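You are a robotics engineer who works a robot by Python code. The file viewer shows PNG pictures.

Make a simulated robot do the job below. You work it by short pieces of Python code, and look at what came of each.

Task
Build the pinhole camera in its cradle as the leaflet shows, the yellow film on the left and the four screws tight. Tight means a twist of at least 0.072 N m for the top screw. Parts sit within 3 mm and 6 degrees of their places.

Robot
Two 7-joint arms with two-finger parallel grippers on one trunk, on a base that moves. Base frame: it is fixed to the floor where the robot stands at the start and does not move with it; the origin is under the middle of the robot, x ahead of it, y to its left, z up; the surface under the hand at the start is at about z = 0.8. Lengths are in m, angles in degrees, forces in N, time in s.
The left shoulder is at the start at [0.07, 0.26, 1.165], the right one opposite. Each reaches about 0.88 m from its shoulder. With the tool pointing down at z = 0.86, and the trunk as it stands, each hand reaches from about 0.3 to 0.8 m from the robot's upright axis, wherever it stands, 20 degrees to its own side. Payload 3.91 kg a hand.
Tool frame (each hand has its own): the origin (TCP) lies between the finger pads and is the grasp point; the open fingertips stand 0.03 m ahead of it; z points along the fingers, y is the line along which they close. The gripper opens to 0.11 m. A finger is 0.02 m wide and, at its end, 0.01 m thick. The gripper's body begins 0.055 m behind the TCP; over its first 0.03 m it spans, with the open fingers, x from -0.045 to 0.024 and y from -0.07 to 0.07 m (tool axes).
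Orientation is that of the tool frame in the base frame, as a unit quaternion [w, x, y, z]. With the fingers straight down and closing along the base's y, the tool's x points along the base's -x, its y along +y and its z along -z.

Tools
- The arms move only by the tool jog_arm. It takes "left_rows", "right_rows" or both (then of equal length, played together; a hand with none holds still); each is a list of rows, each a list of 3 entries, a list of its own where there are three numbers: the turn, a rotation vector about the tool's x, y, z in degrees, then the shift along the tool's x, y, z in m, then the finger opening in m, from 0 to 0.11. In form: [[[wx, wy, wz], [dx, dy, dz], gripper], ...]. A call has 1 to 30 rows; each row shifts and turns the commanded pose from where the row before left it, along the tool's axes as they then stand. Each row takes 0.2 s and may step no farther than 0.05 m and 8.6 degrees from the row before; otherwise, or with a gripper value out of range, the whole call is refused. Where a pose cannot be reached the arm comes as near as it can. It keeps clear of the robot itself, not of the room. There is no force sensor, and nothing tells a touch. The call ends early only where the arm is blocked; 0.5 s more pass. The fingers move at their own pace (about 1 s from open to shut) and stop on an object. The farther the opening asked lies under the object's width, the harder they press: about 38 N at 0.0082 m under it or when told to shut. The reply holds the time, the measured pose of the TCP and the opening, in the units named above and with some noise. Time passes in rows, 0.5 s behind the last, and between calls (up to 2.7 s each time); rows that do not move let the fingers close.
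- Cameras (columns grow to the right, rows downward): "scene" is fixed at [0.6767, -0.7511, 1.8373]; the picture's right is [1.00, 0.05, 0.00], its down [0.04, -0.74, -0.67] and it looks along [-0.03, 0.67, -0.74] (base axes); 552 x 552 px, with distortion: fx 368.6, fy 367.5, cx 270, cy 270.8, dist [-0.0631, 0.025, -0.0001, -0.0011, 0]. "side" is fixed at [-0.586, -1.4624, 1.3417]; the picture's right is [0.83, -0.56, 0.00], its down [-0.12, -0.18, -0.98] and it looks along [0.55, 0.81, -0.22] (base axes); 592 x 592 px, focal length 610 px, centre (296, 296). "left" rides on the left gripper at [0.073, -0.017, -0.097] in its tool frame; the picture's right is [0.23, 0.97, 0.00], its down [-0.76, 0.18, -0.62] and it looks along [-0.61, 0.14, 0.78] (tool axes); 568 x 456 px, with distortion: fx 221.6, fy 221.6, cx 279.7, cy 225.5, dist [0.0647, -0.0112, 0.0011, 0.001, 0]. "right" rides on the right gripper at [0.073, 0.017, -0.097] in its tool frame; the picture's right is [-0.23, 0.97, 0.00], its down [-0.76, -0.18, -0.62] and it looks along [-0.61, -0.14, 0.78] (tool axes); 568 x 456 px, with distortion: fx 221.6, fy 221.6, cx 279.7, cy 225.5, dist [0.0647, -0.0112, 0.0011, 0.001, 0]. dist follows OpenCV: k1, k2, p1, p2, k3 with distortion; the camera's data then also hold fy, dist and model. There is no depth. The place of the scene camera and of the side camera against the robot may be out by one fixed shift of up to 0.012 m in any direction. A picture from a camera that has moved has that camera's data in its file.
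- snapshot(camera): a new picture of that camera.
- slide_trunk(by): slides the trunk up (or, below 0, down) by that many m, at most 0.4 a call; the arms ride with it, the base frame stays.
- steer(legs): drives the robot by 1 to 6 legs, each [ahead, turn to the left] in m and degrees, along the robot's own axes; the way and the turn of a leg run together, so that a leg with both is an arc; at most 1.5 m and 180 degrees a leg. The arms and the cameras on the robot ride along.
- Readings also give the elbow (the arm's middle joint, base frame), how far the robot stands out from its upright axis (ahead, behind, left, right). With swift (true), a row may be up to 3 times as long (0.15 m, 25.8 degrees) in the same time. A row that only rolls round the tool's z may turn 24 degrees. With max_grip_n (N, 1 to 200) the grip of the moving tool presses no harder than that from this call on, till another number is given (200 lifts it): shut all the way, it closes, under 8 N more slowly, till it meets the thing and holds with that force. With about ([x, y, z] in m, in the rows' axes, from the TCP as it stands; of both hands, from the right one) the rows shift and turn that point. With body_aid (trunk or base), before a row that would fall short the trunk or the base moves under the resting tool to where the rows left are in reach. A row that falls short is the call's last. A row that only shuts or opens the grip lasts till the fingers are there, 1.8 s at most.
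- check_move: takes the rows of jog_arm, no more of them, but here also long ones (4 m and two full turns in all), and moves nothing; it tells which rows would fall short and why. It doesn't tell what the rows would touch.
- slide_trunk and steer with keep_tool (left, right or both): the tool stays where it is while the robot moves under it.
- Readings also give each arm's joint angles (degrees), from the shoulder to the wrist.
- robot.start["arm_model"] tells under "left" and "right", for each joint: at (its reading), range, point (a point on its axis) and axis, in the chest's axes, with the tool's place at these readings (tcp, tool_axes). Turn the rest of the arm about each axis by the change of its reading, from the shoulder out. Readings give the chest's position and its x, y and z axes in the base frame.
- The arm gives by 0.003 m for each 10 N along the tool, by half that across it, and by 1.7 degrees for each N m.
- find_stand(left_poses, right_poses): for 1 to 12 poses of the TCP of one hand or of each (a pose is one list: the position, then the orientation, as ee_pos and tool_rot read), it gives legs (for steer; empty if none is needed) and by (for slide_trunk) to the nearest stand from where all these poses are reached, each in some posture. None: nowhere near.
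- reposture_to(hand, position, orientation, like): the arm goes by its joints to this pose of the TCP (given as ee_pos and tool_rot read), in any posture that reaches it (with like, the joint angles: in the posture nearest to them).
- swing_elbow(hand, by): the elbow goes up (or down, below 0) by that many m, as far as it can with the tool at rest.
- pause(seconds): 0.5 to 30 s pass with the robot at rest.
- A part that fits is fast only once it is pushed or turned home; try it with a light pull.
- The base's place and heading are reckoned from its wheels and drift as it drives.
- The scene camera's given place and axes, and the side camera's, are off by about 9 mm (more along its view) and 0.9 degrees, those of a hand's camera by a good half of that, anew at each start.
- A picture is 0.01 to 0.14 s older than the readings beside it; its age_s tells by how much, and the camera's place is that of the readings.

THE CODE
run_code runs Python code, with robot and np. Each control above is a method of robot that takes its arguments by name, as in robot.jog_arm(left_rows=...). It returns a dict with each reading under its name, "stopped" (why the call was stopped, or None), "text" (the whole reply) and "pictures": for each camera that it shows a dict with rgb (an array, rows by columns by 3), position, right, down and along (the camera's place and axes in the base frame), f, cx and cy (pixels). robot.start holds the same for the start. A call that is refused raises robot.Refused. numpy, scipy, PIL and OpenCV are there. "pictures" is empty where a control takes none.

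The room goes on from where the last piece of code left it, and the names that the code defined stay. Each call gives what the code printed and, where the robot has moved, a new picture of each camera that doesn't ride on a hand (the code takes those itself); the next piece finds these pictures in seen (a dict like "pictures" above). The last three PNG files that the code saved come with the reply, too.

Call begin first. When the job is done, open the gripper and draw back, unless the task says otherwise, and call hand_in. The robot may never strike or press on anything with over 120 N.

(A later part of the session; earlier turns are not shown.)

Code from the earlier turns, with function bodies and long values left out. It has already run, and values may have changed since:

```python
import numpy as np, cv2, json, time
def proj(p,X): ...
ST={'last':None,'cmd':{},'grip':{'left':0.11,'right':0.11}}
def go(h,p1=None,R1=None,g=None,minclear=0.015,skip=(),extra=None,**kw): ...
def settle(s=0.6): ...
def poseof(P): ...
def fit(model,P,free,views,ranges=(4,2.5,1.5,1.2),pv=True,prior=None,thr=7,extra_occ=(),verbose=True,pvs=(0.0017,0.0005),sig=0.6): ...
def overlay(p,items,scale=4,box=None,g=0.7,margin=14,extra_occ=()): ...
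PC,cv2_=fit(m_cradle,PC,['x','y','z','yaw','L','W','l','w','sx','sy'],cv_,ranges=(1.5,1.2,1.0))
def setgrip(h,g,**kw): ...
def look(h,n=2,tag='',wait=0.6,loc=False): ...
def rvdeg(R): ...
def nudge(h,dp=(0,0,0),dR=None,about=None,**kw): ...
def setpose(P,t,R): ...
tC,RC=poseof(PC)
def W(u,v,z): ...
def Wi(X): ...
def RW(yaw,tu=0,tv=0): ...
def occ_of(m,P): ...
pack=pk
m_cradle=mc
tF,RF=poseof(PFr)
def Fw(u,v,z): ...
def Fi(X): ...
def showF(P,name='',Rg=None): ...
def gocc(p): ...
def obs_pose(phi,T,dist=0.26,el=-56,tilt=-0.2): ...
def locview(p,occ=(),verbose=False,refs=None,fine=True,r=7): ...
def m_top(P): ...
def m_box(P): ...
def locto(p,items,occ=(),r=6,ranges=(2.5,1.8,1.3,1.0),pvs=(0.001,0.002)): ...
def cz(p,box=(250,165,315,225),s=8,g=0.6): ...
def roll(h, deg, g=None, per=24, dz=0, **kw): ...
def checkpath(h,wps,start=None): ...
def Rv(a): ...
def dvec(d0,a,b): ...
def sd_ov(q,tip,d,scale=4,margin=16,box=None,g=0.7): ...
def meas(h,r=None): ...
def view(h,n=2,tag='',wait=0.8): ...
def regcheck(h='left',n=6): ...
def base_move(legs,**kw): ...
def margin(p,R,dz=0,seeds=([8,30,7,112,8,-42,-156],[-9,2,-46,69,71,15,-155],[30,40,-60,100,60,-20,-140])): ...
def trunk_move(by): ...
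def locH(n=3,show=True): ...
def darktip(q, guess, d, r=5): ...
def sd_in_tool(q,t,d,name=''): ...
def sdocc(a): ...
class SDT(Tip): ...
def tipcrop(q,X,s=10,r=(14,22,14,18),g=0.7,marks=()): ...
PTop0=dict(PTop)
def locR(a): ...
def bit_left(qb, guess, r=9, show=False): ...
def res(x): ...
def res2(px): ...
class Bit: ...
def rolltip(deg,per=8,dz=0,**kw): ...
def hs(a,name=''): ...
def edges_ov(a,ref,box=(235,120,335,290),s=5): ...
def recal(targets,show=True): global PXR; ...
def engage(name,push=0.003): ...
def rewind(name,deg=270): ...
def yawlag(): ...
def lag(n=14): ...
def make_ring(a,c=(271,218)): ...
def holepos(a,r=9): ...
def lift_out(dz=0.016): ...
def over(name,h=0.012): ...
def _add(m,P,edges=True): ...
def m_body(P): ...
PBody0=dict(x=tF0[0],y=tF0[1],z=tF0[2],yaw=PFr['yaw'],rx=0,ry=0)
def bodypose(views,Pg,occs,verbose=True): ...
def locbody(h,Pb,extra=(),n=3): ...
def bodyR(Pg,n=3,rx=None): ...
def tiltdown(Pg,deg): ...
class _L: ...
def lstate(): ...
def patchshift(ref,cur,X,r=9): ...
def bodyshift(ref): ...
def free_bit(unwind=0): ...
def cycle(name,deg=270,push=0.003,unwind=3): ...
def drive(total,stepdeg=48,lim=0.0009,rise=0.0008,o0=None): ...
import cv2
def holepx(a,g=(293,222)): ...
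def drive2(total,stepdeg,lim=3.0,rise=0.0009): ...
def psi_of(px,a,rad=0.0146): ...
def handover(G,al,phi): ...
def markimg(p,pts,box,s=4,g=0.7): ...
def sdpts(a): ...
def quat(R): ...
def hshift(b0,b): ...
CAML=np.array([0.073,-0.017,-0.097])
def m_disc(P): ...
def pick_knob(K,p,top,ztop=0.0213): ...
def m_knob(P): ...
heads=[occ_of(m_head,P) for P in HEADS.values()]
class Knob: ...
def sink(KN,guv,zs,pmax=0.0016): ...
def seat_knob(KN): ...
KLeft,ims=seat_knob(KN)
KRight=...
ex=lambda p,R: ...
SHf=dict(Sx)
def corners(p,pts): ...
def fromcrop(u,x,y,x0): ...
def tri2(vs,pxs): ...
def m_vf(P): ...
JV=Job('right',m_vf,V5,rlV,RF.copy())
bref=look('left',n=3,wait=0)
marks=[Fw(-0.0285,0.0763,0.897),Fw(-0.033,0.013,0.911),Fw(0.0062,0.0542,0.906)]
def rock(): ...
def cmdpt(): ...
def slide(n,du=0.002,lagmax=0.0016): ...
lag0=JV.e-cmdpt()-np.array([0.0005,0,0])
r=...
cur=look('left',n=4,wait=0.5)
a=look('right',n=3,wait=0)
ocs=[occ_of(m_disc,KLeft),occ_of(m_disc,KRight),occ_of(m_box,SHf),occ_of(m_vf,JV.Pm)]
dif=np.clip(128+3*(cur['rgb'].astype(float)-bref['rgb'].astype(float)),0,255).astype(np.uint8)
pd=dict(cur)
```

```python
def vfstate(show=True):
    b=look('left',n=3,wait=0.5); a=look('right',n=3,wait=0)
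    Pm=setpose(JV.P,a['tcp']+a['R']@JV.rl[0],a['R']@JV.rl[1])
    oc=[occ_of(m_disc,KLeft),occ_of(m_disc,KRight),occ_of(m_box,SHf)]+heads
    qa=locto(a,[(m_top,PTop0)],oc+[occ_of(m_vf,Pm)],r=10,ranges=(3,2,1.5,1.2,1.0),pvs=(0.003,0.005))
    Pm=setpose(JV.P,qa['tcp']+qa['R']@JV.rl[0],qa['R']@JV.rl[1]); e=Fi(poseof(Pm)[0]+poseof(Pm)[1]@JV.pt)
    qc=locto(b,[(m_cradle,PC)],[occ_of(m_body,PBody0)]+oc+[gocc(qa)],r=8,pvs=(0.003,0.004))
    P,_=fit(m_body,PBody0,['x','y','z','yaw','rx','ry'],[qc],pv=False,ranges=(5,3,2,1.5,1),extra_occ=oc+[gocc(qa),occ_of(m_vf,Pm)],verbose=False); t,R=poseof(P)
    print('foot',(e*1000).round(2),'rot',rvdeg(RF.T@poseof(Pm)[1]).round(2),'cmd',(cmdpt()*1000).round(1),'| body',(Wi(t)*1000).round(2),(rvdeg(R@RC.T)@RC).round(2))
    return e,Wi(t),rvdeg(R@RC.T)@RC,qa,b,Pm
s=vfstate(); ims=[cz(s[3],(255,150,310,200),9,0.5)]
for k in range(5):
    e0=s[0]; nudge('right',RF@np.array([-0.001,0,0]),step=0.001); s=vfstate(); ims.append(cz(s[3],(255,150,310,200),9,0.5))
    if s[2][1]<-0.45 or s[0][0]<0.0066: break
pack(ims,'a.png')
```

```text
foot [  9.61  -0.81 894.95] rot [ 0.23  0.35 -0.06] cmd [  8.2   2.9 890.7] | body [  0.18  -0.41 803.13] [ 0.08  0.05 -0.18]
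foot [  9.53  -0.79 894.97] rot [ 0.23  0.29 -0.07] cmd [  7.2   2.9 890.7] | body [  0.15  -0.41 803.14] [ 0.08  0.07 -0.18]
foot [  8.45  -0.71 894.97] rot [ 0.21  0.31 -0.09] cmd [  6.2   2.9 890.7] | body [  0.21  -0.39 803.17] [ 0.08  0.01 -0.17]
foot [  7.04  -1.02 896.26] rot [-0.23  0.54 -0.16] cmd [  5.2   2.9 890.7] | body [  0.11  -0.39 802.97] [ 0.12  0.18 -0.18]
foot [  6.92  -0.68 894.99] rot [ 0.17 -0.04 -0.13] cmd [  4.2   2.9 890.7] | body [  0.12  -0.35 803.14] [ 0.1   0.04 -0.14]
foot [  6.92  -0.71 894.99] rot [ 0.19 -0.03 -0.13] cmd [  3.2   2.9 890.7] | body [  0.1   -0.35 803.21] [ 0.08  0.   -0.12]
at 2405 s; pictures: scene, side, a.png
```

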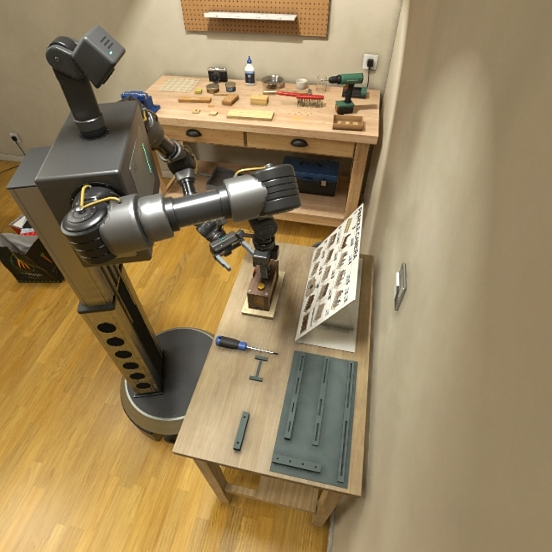

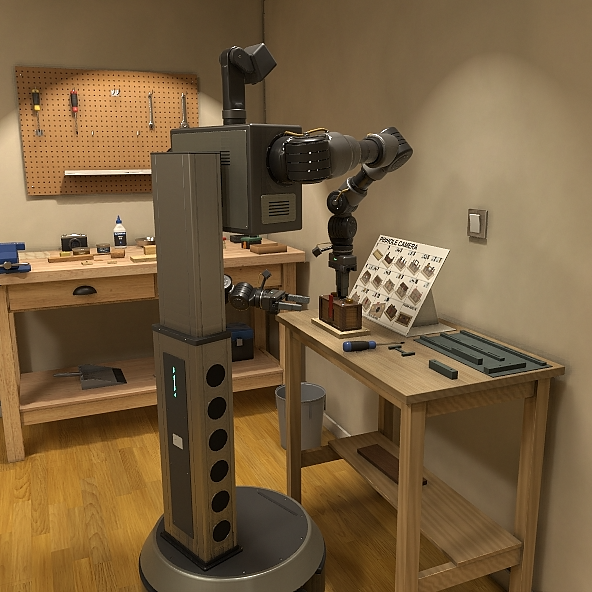

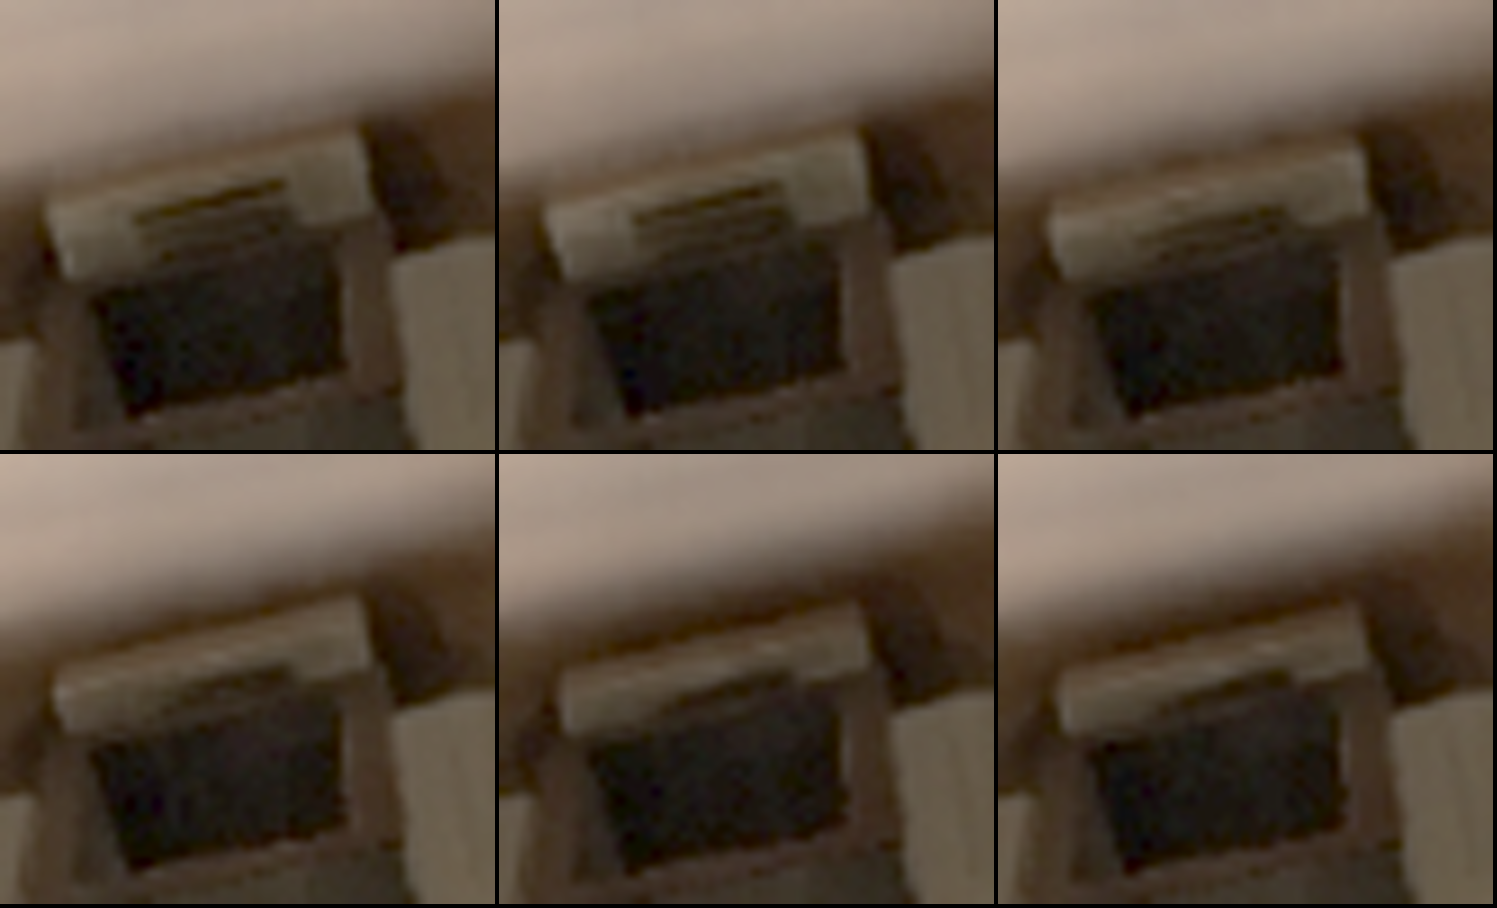

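```python
nudge('right',RF@np.array([-0.0008,0,0]),step=0.001); s=vfstate()
nudge('right',RF@np.array([0.0012,0,0.0002]),step=0.001); s=vfstate()
setgrip('right',0.030,max_grip_n=8); setgrip('right',0.036,max_grip_n=20); settle(0.5)
nudge('right',(0,0,0.022),step=0.005); nudge('right',(0,0,0.02),step=0.02)
a=look('right',n=4); b=look('left',n=4,wait=0); Pm=s[5]
oc=[occ_of(m_disc,KLeft),occ_of(m_disc,KRight),occ_of(m_box,SHf)]+heads
qa=locto(a,[(m_top,PTop0)],oc+[occ_of(m_vf,Pm)],r=10,ranges=(3,2,1.5,1.2,1.0),pvs=(0.003,0.005)); qb=locview(b,oc+[occ_of(m_vf,Pm),gocc(qa)])
VFf,_=fit(m_box,Pm,['x','y','z','yaw','rx','ry'],[qa,qb],pv=False,thr=5,ranges=(3,2,1.5,1),extra_occ=oc+[gocc(qa)]); showF(VFf)
pack([overlay(qa,[(m_vf,VFf)],8,margin=25),overlay(qb,[(m_vf,VFf)],8,margin=25)],'a.png')
```

```text
foot [  6.6   -1.03 896.15] rot [-0.26  0.31 -0.21] cmd [  2.4   2.9 890.7] | body [  0.08  -0.37 803.29] [ 0.08 -0.16 -0.08]
foot [  6.61  -1.07 896.12] rot [-0.12  0.47 -0.19] cmd [  3.6   2.9 890.9] | body [ -0.1   -0.32 803.21] [ 0.11  0.04 -0.05]
fit n [92, 116] med px 0.201
  x=615.15(0.16)  y=65.12(0.11)  z=927.71(0.08)  yaw=-10.56(0.52)  rx=-0.57(0.37)  ry=0.69(0.44)
 F u,v,z mm [  7.8   -0.42 927.71] rot [-0.56  0.69 -0.37]
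at 2412 s; pictures: scene, side, a.png
```

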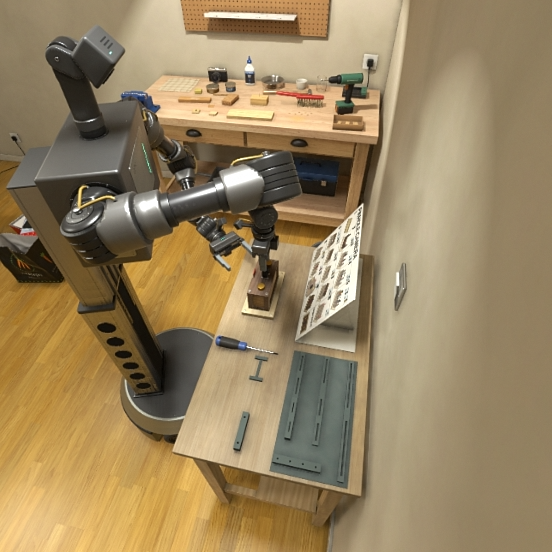

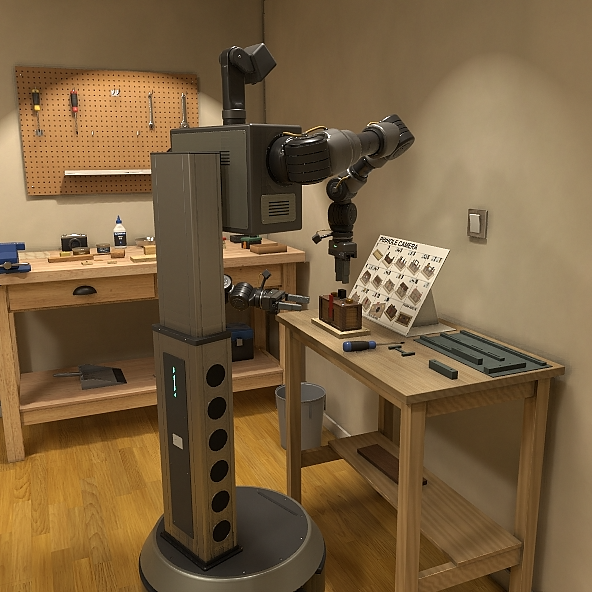

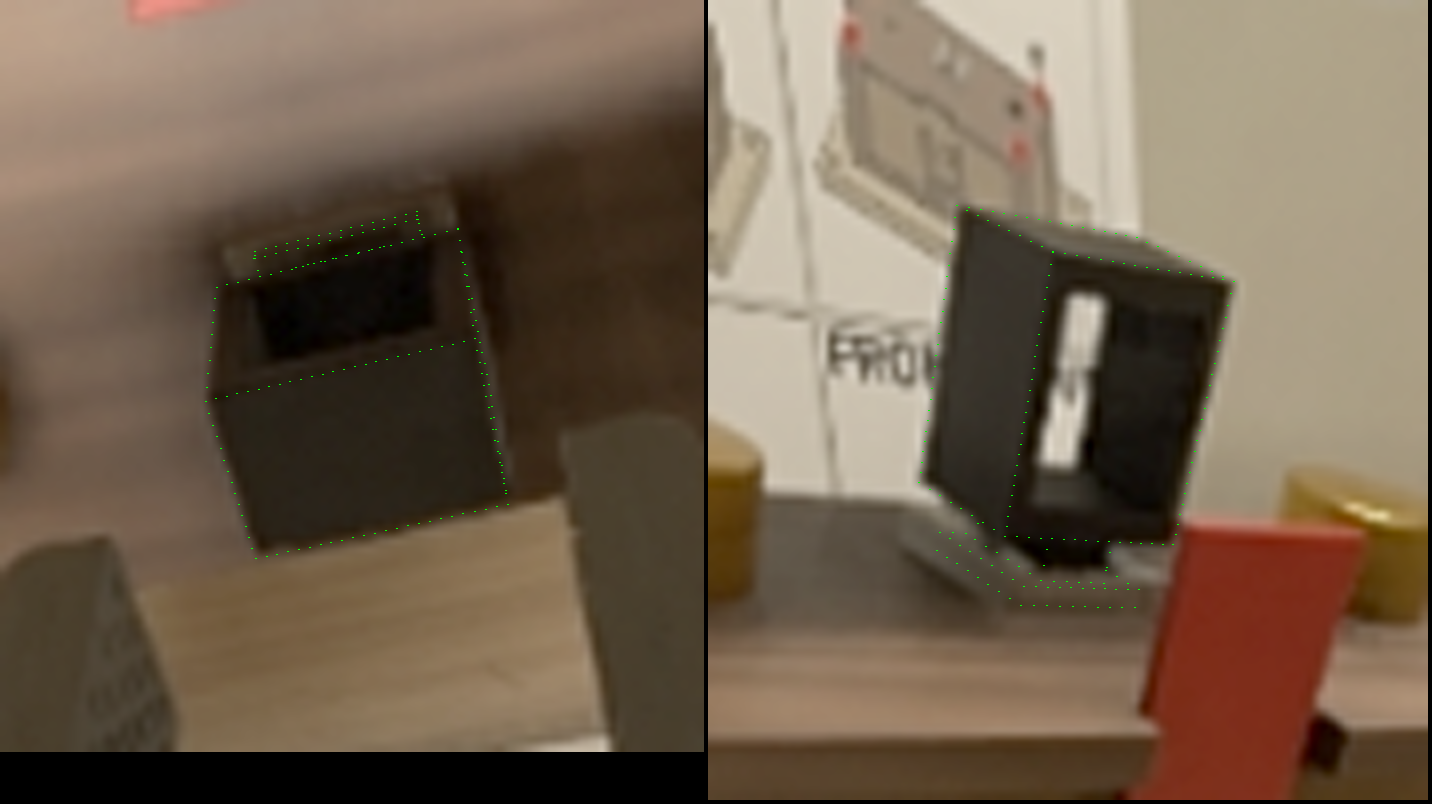

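```python
p0=ST['cmd']['right'][0]; go('right',[p0[0],p0[1],1.03],quiet=True,minclear=-1,step=0.03,g=0.1)
roll('right',0.1)
go('right',W(0.08,0.0,1.06),RW(0),quiet=True)
a=look('right',n=5); 
roll('right',180); go('right',W(-0.03,0.0,1.04),RW(180),quiet=True)
a2_=look('right',n=5)
pack([cz(a,(60,0,520,290),3,0.75)[::-1,::-1],cz(a2_,(100,0,460,230),3,0.7)[::-1,::-1]],'a.png')
```

```text
at 2419 s; pictures: scene, side, a.png
```

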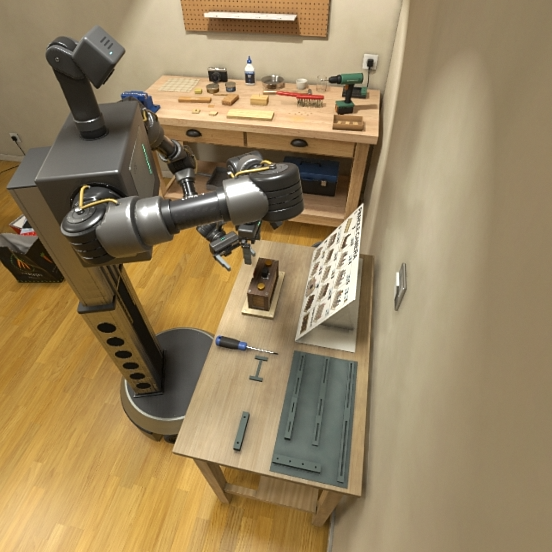

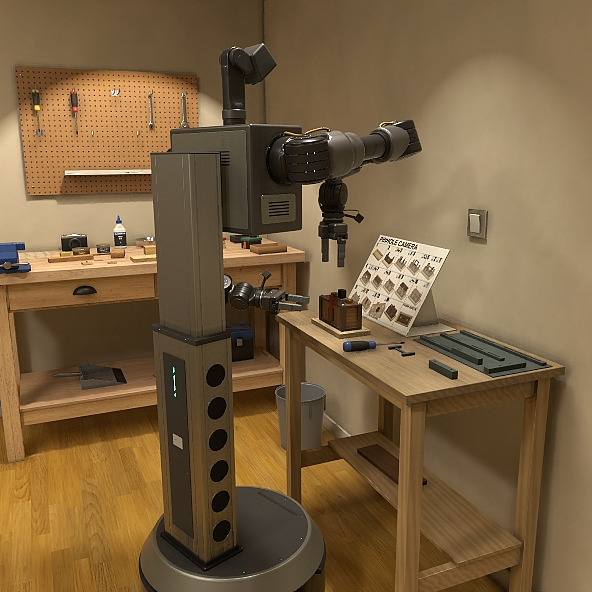

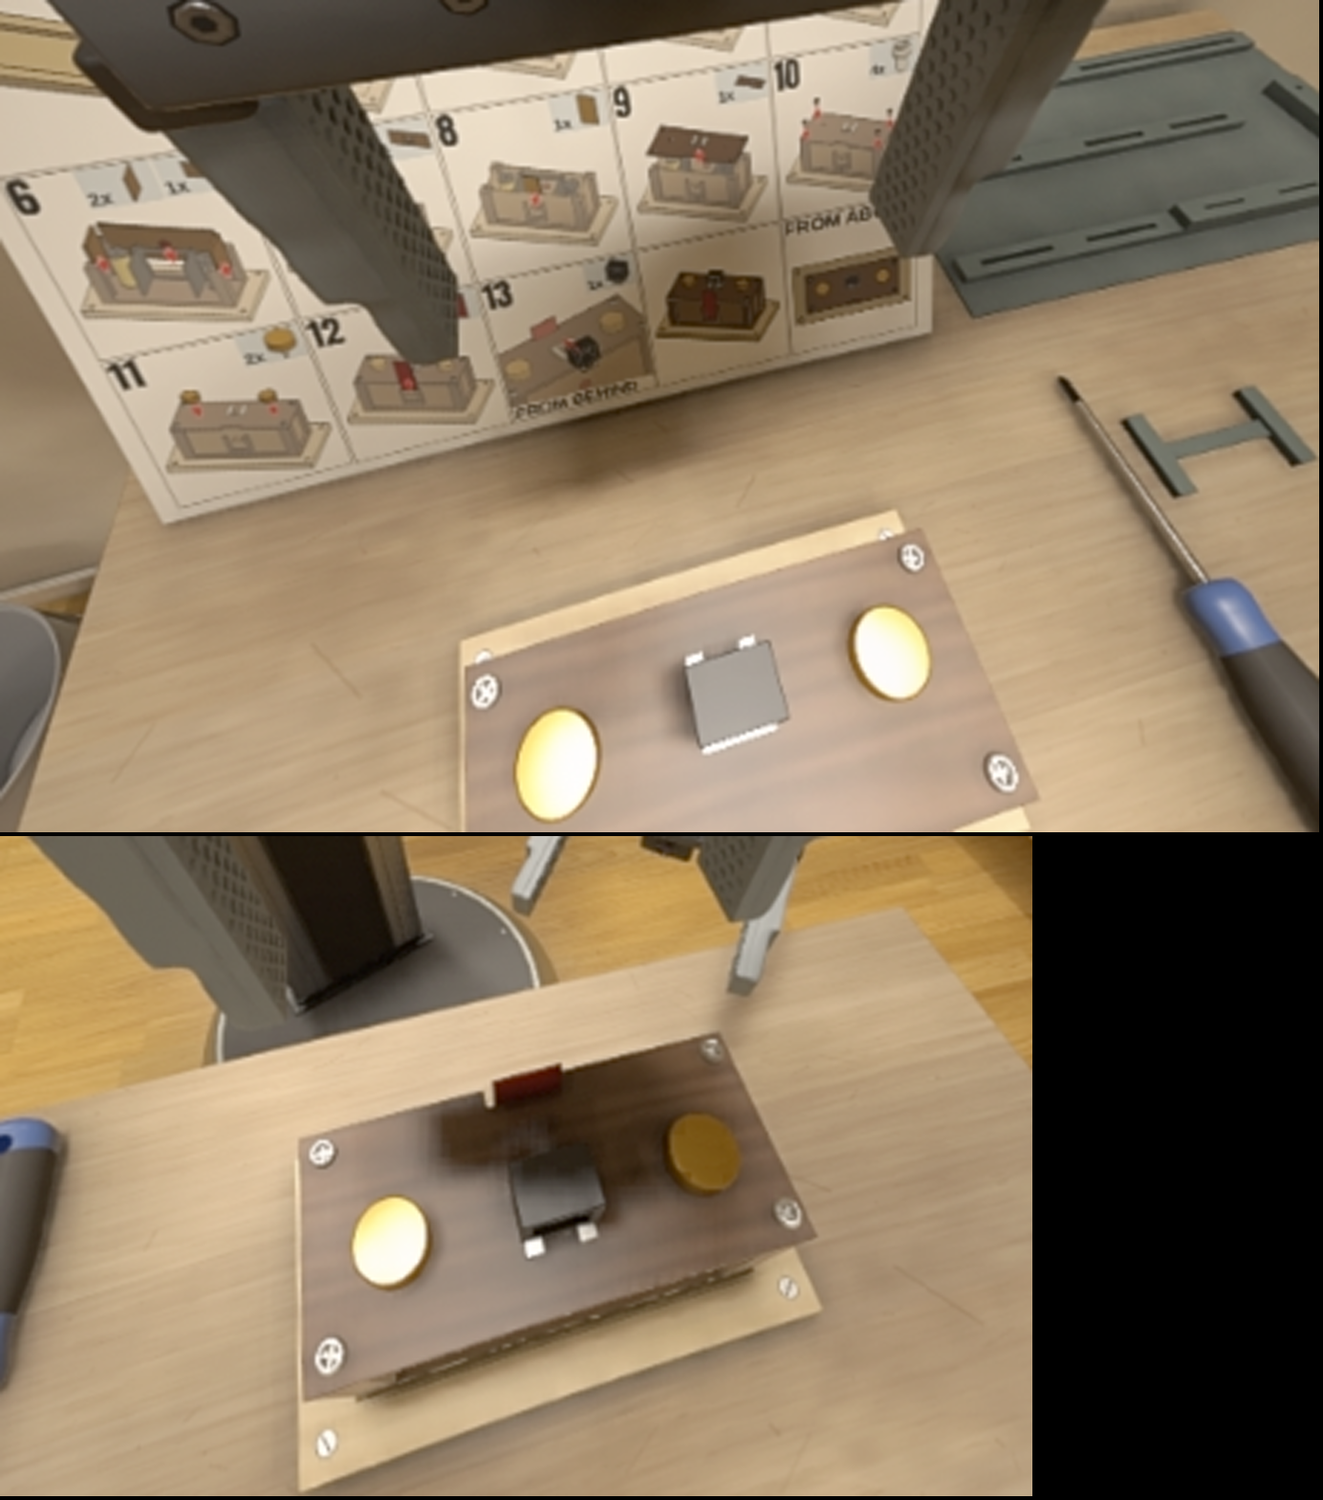

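```python
go('right',W(0.02,-0.2,1.08),RW(150),quiet=True)
p_,R_=obs_pose(52,Fw(0,0.0,0.895),0.27,-90); cam=p_+R_@CAML; p_=p_+[0,0,0.8975-cam[2]]
print('tcp',Fi(p_).round(3),'tips',Fi(p_+R_@[0,0.055,0.03]).round(3),Fi(p_+R_@[0,-0.055,0.03]).round(3),'body front',Fi(p_+R_@[-0.045,0.07,-0.055]).round(3),Fi(p_+R_@[-0.045,-0.07,-0.055]).round(3))
print(checkpath('left',[(p_+[0,0,0.05],R_),(p_,R_)]))
```

```text
tcp [-0.136  0.098  0.824] tips [-0.146  0.036  0.824] [-0.078  0.123  0.824] body front [-0.222  0.077  0.779] [-0.136  0.187  0.78 ]
every row is in reach
at 2421 s; pictures: scene, side
```

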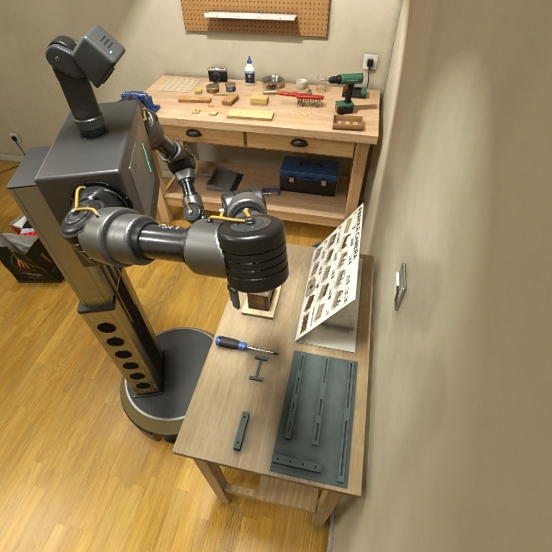

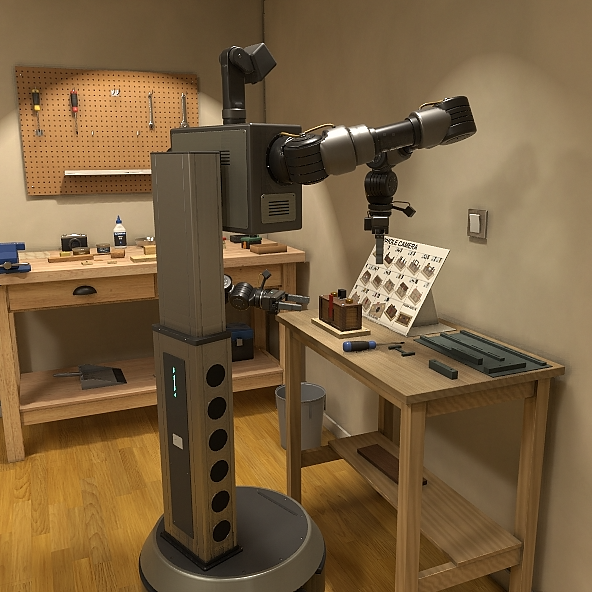

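```python
p_,R_=obs_pose(54,Fw(0,0.0,0.895),0.305,-90); cam=p_+R_@CAML; p_=p_+[0,0,0.8975-cam[2]]
print('body front',Fi(p_+R_@[-0.045,0.07,-0.055]).round(3),Fi(p_+R_@[-0.045,-0.07,-0.055]).round(3))
go('left',p_+[0,0,0.055],R_); go('left',p_,R_,step=0.015,minclear=0.008)
b=look('left',n=12,wait=0.8)
ocs=[occ_of(m_disc,KLeft),occ_of(m_disc,KRight),occ_of(m_box,SHf),occ_of(m_vf,VFf)]
Pfin,qs=bodypose([b],PBody0,[ocs]); print(Fi(qs[0]['position']))
u=proj(qs[0],Fw(0,0,0.9)); im=b['rgb'].astype(np.float32)
M=cv2.getRotationMatrix2D((float(u[0]),float(u[1])),11,8.0); M[:,2]+=np.array([750,300])-u
out=cv2.warpAffine(b['rgb'],M,(1500,620),flags=cv2.INTER_CUBIC); out=(255*(out/255.)**0.7).astype(np.uint8)
pack([out,b['rgb']],'a.png')
```

```text
body front [-0.252  0.09   0.779] [-0.17   0.204  0.78 ]
left t 2422.0 pos [0.4622 0.2098 0.8777] err mm [-2.   0.7 -1.8] rot err [ 0.13  0.3  -0.26] open 0.0997 J [13.1, 45.1, -92.7, 100.2, 37.5, 22.3, -150.0] stop None
left t 2423.3 pos [0.4633 0.2096 0.8248] err mm [-0.9  0.5  0.3] rot err [-0.09  0.21 -0.11] open 0.0997 J [10.4, 39.2, -90.6, 86.1, 38.9, 29.9, -146.0] stop None
fit n [612] med px 0.135
  x=608.20(0.17)  y=65.39(0.14)  z=802.84(0.06)  yaw=-10.23(0.10)  rx=0.11(0.04)  ry=0.23(0.09)
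body vs cradle [  0.93  -0.96 802.84] rot [ 0.11  0.23 -0.03]
   FL [-35.4  83.2 803.2]   BL [ 37.3  83.2 802.9]   FR [-35.5 -85.1 802.8]   BR [ 37.2 -85.1 802.5]
[-0.2379  0.1892  0.8908]
at 2424 s; pictures: scene, side, a.png
```

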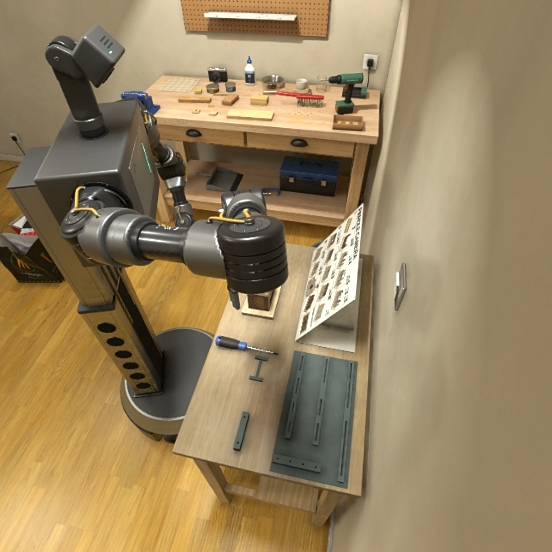

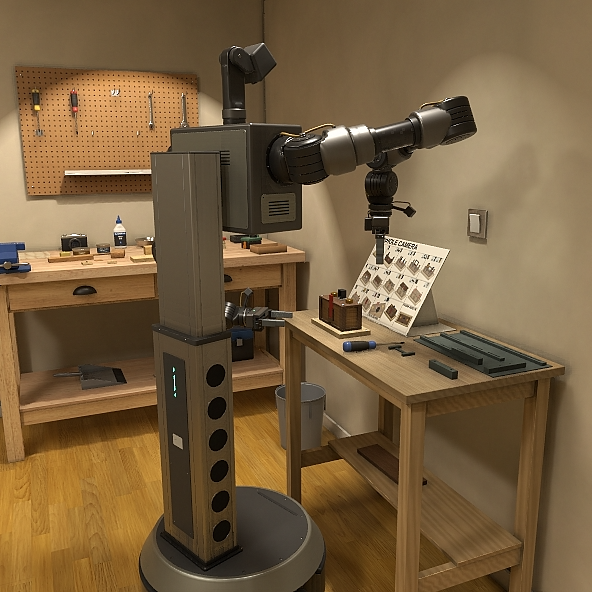

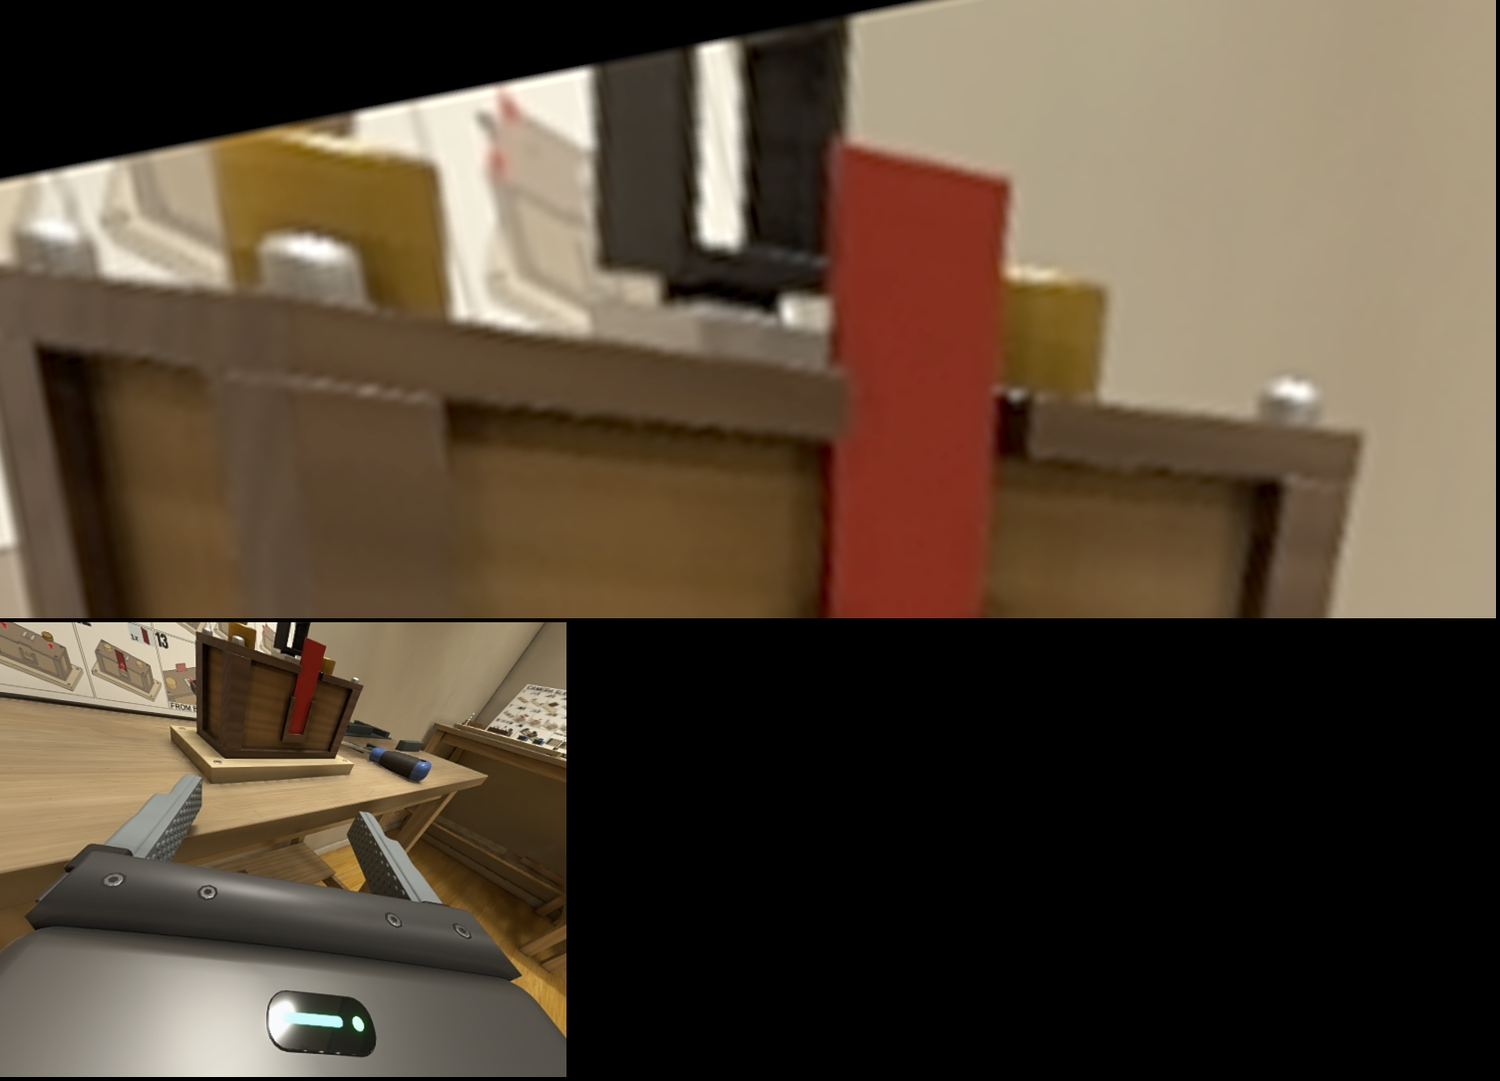

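```python
nudge('left',(0,0,0.0055),step=0.003); b=look('left',n=12,wait=0.8)
out=cv2.warpAffine(b['rgb'],M,(1500,620),flags=cv2.INTER_CUBIC); out=(255*(out/255.)**0.7).astype(np.uint8)
go('left',p_+[0,0,0.07],R_,quiet=True)
go('left',*obs_pose(50,Fw(0,0.06,0.95),0.32,-70),quiet=True)
go('right',W(0.02,-0.42,1.08),RW(150),quiet=True); settle(2.0)
sc=robot.snapshot(camera='scene')['pictures']['scene']; sd=robot.snapshot(camera='side')['pictures']['side']
print(ST['last']['left_opening'],ST['last']['right_opening'])
pack([out[100:500],cz(robot.start['pictures']['side'],(260,190,580,420),2),cz(sd,(260,190,580,420),2),robot.start['pictures']['scene']['rgb'],sc['rgb']],'a.png')
```

```text
0.0997 0.1002
at 2432 s; pictures: scene, side, a.png
```

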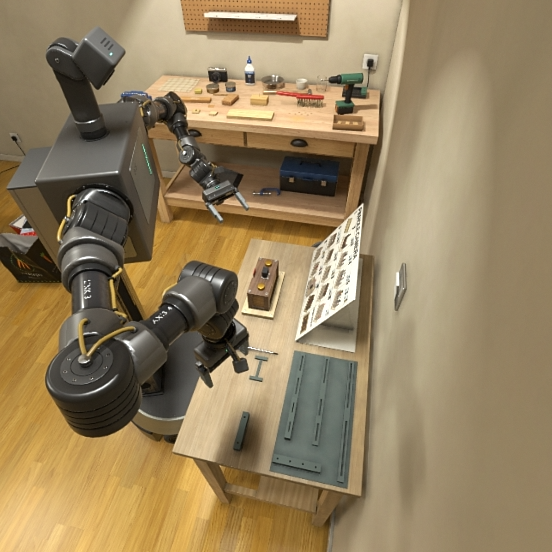

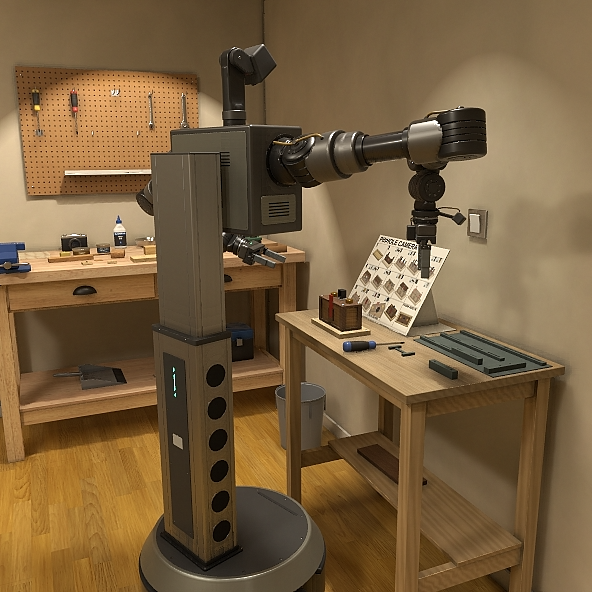

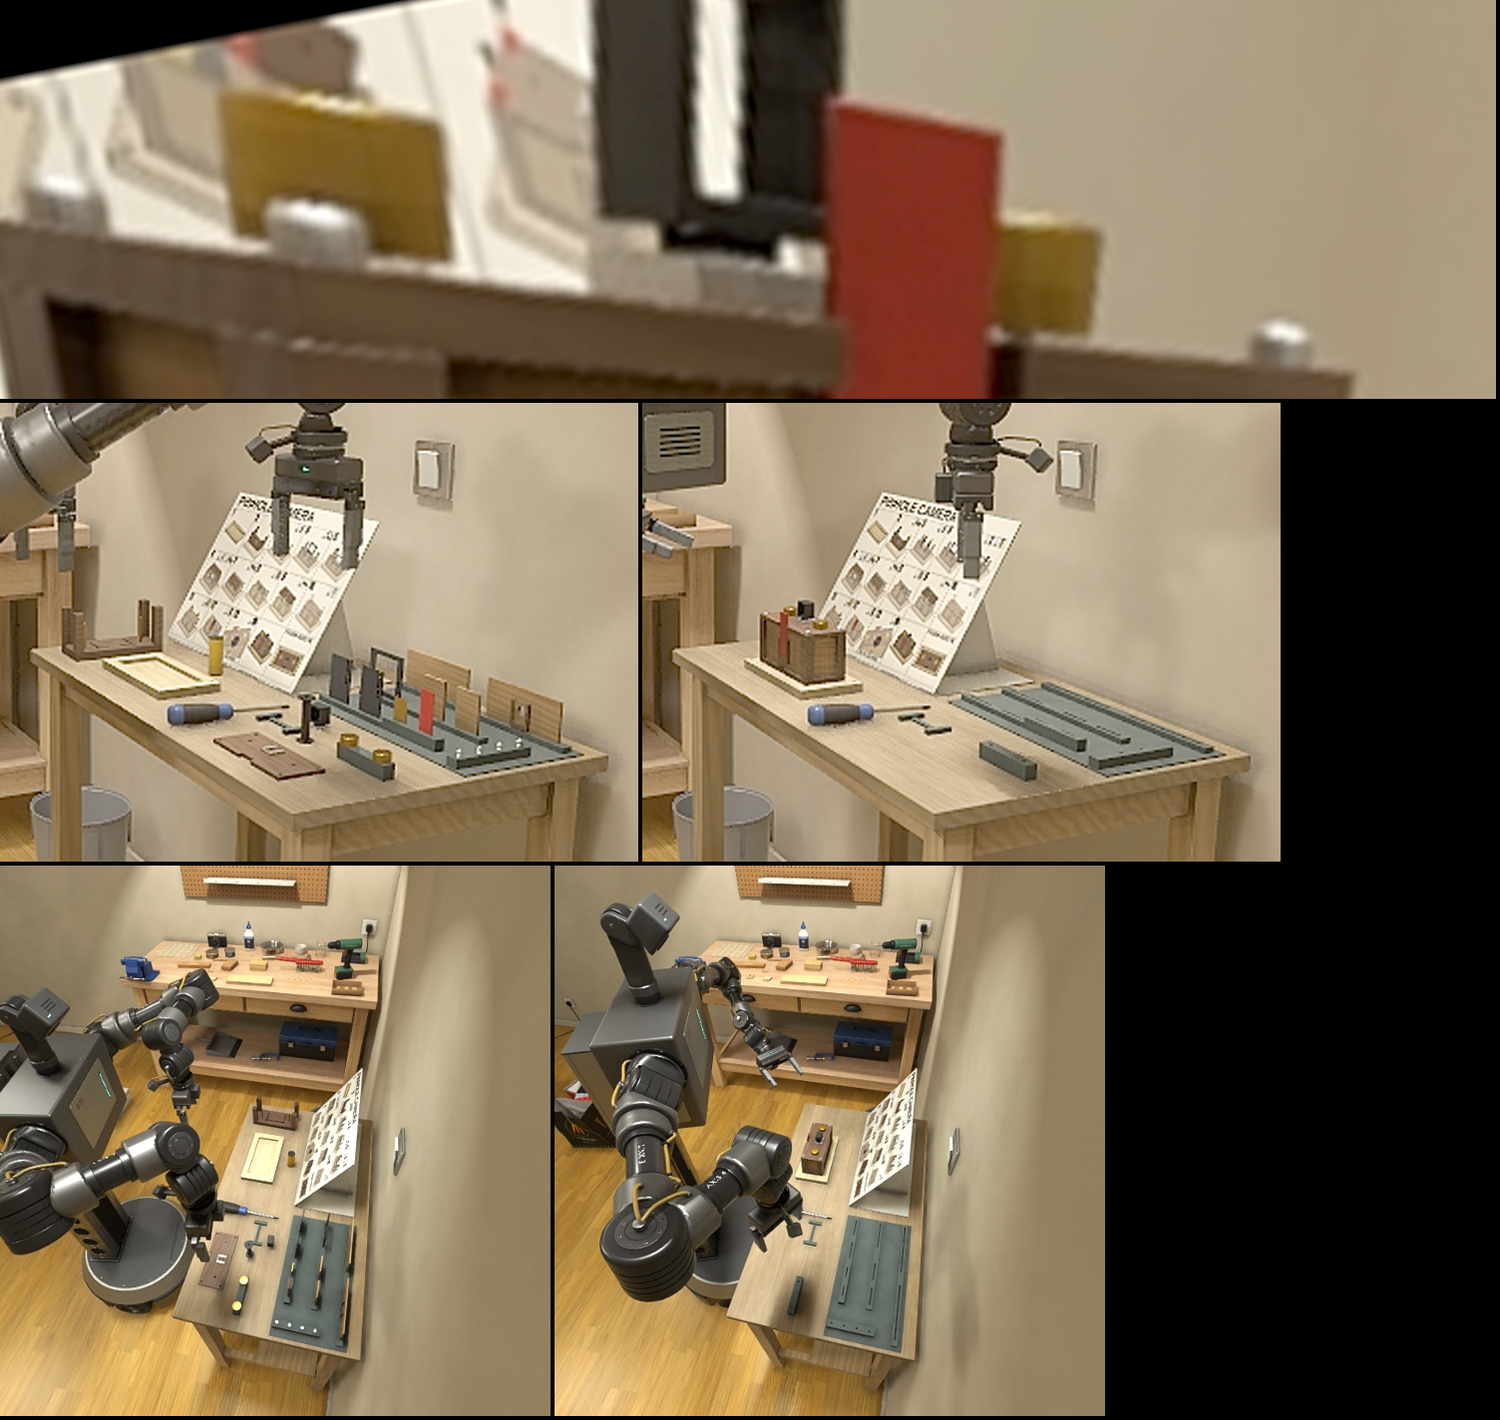

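Request:
hand_in()

```text
Handed in.
```

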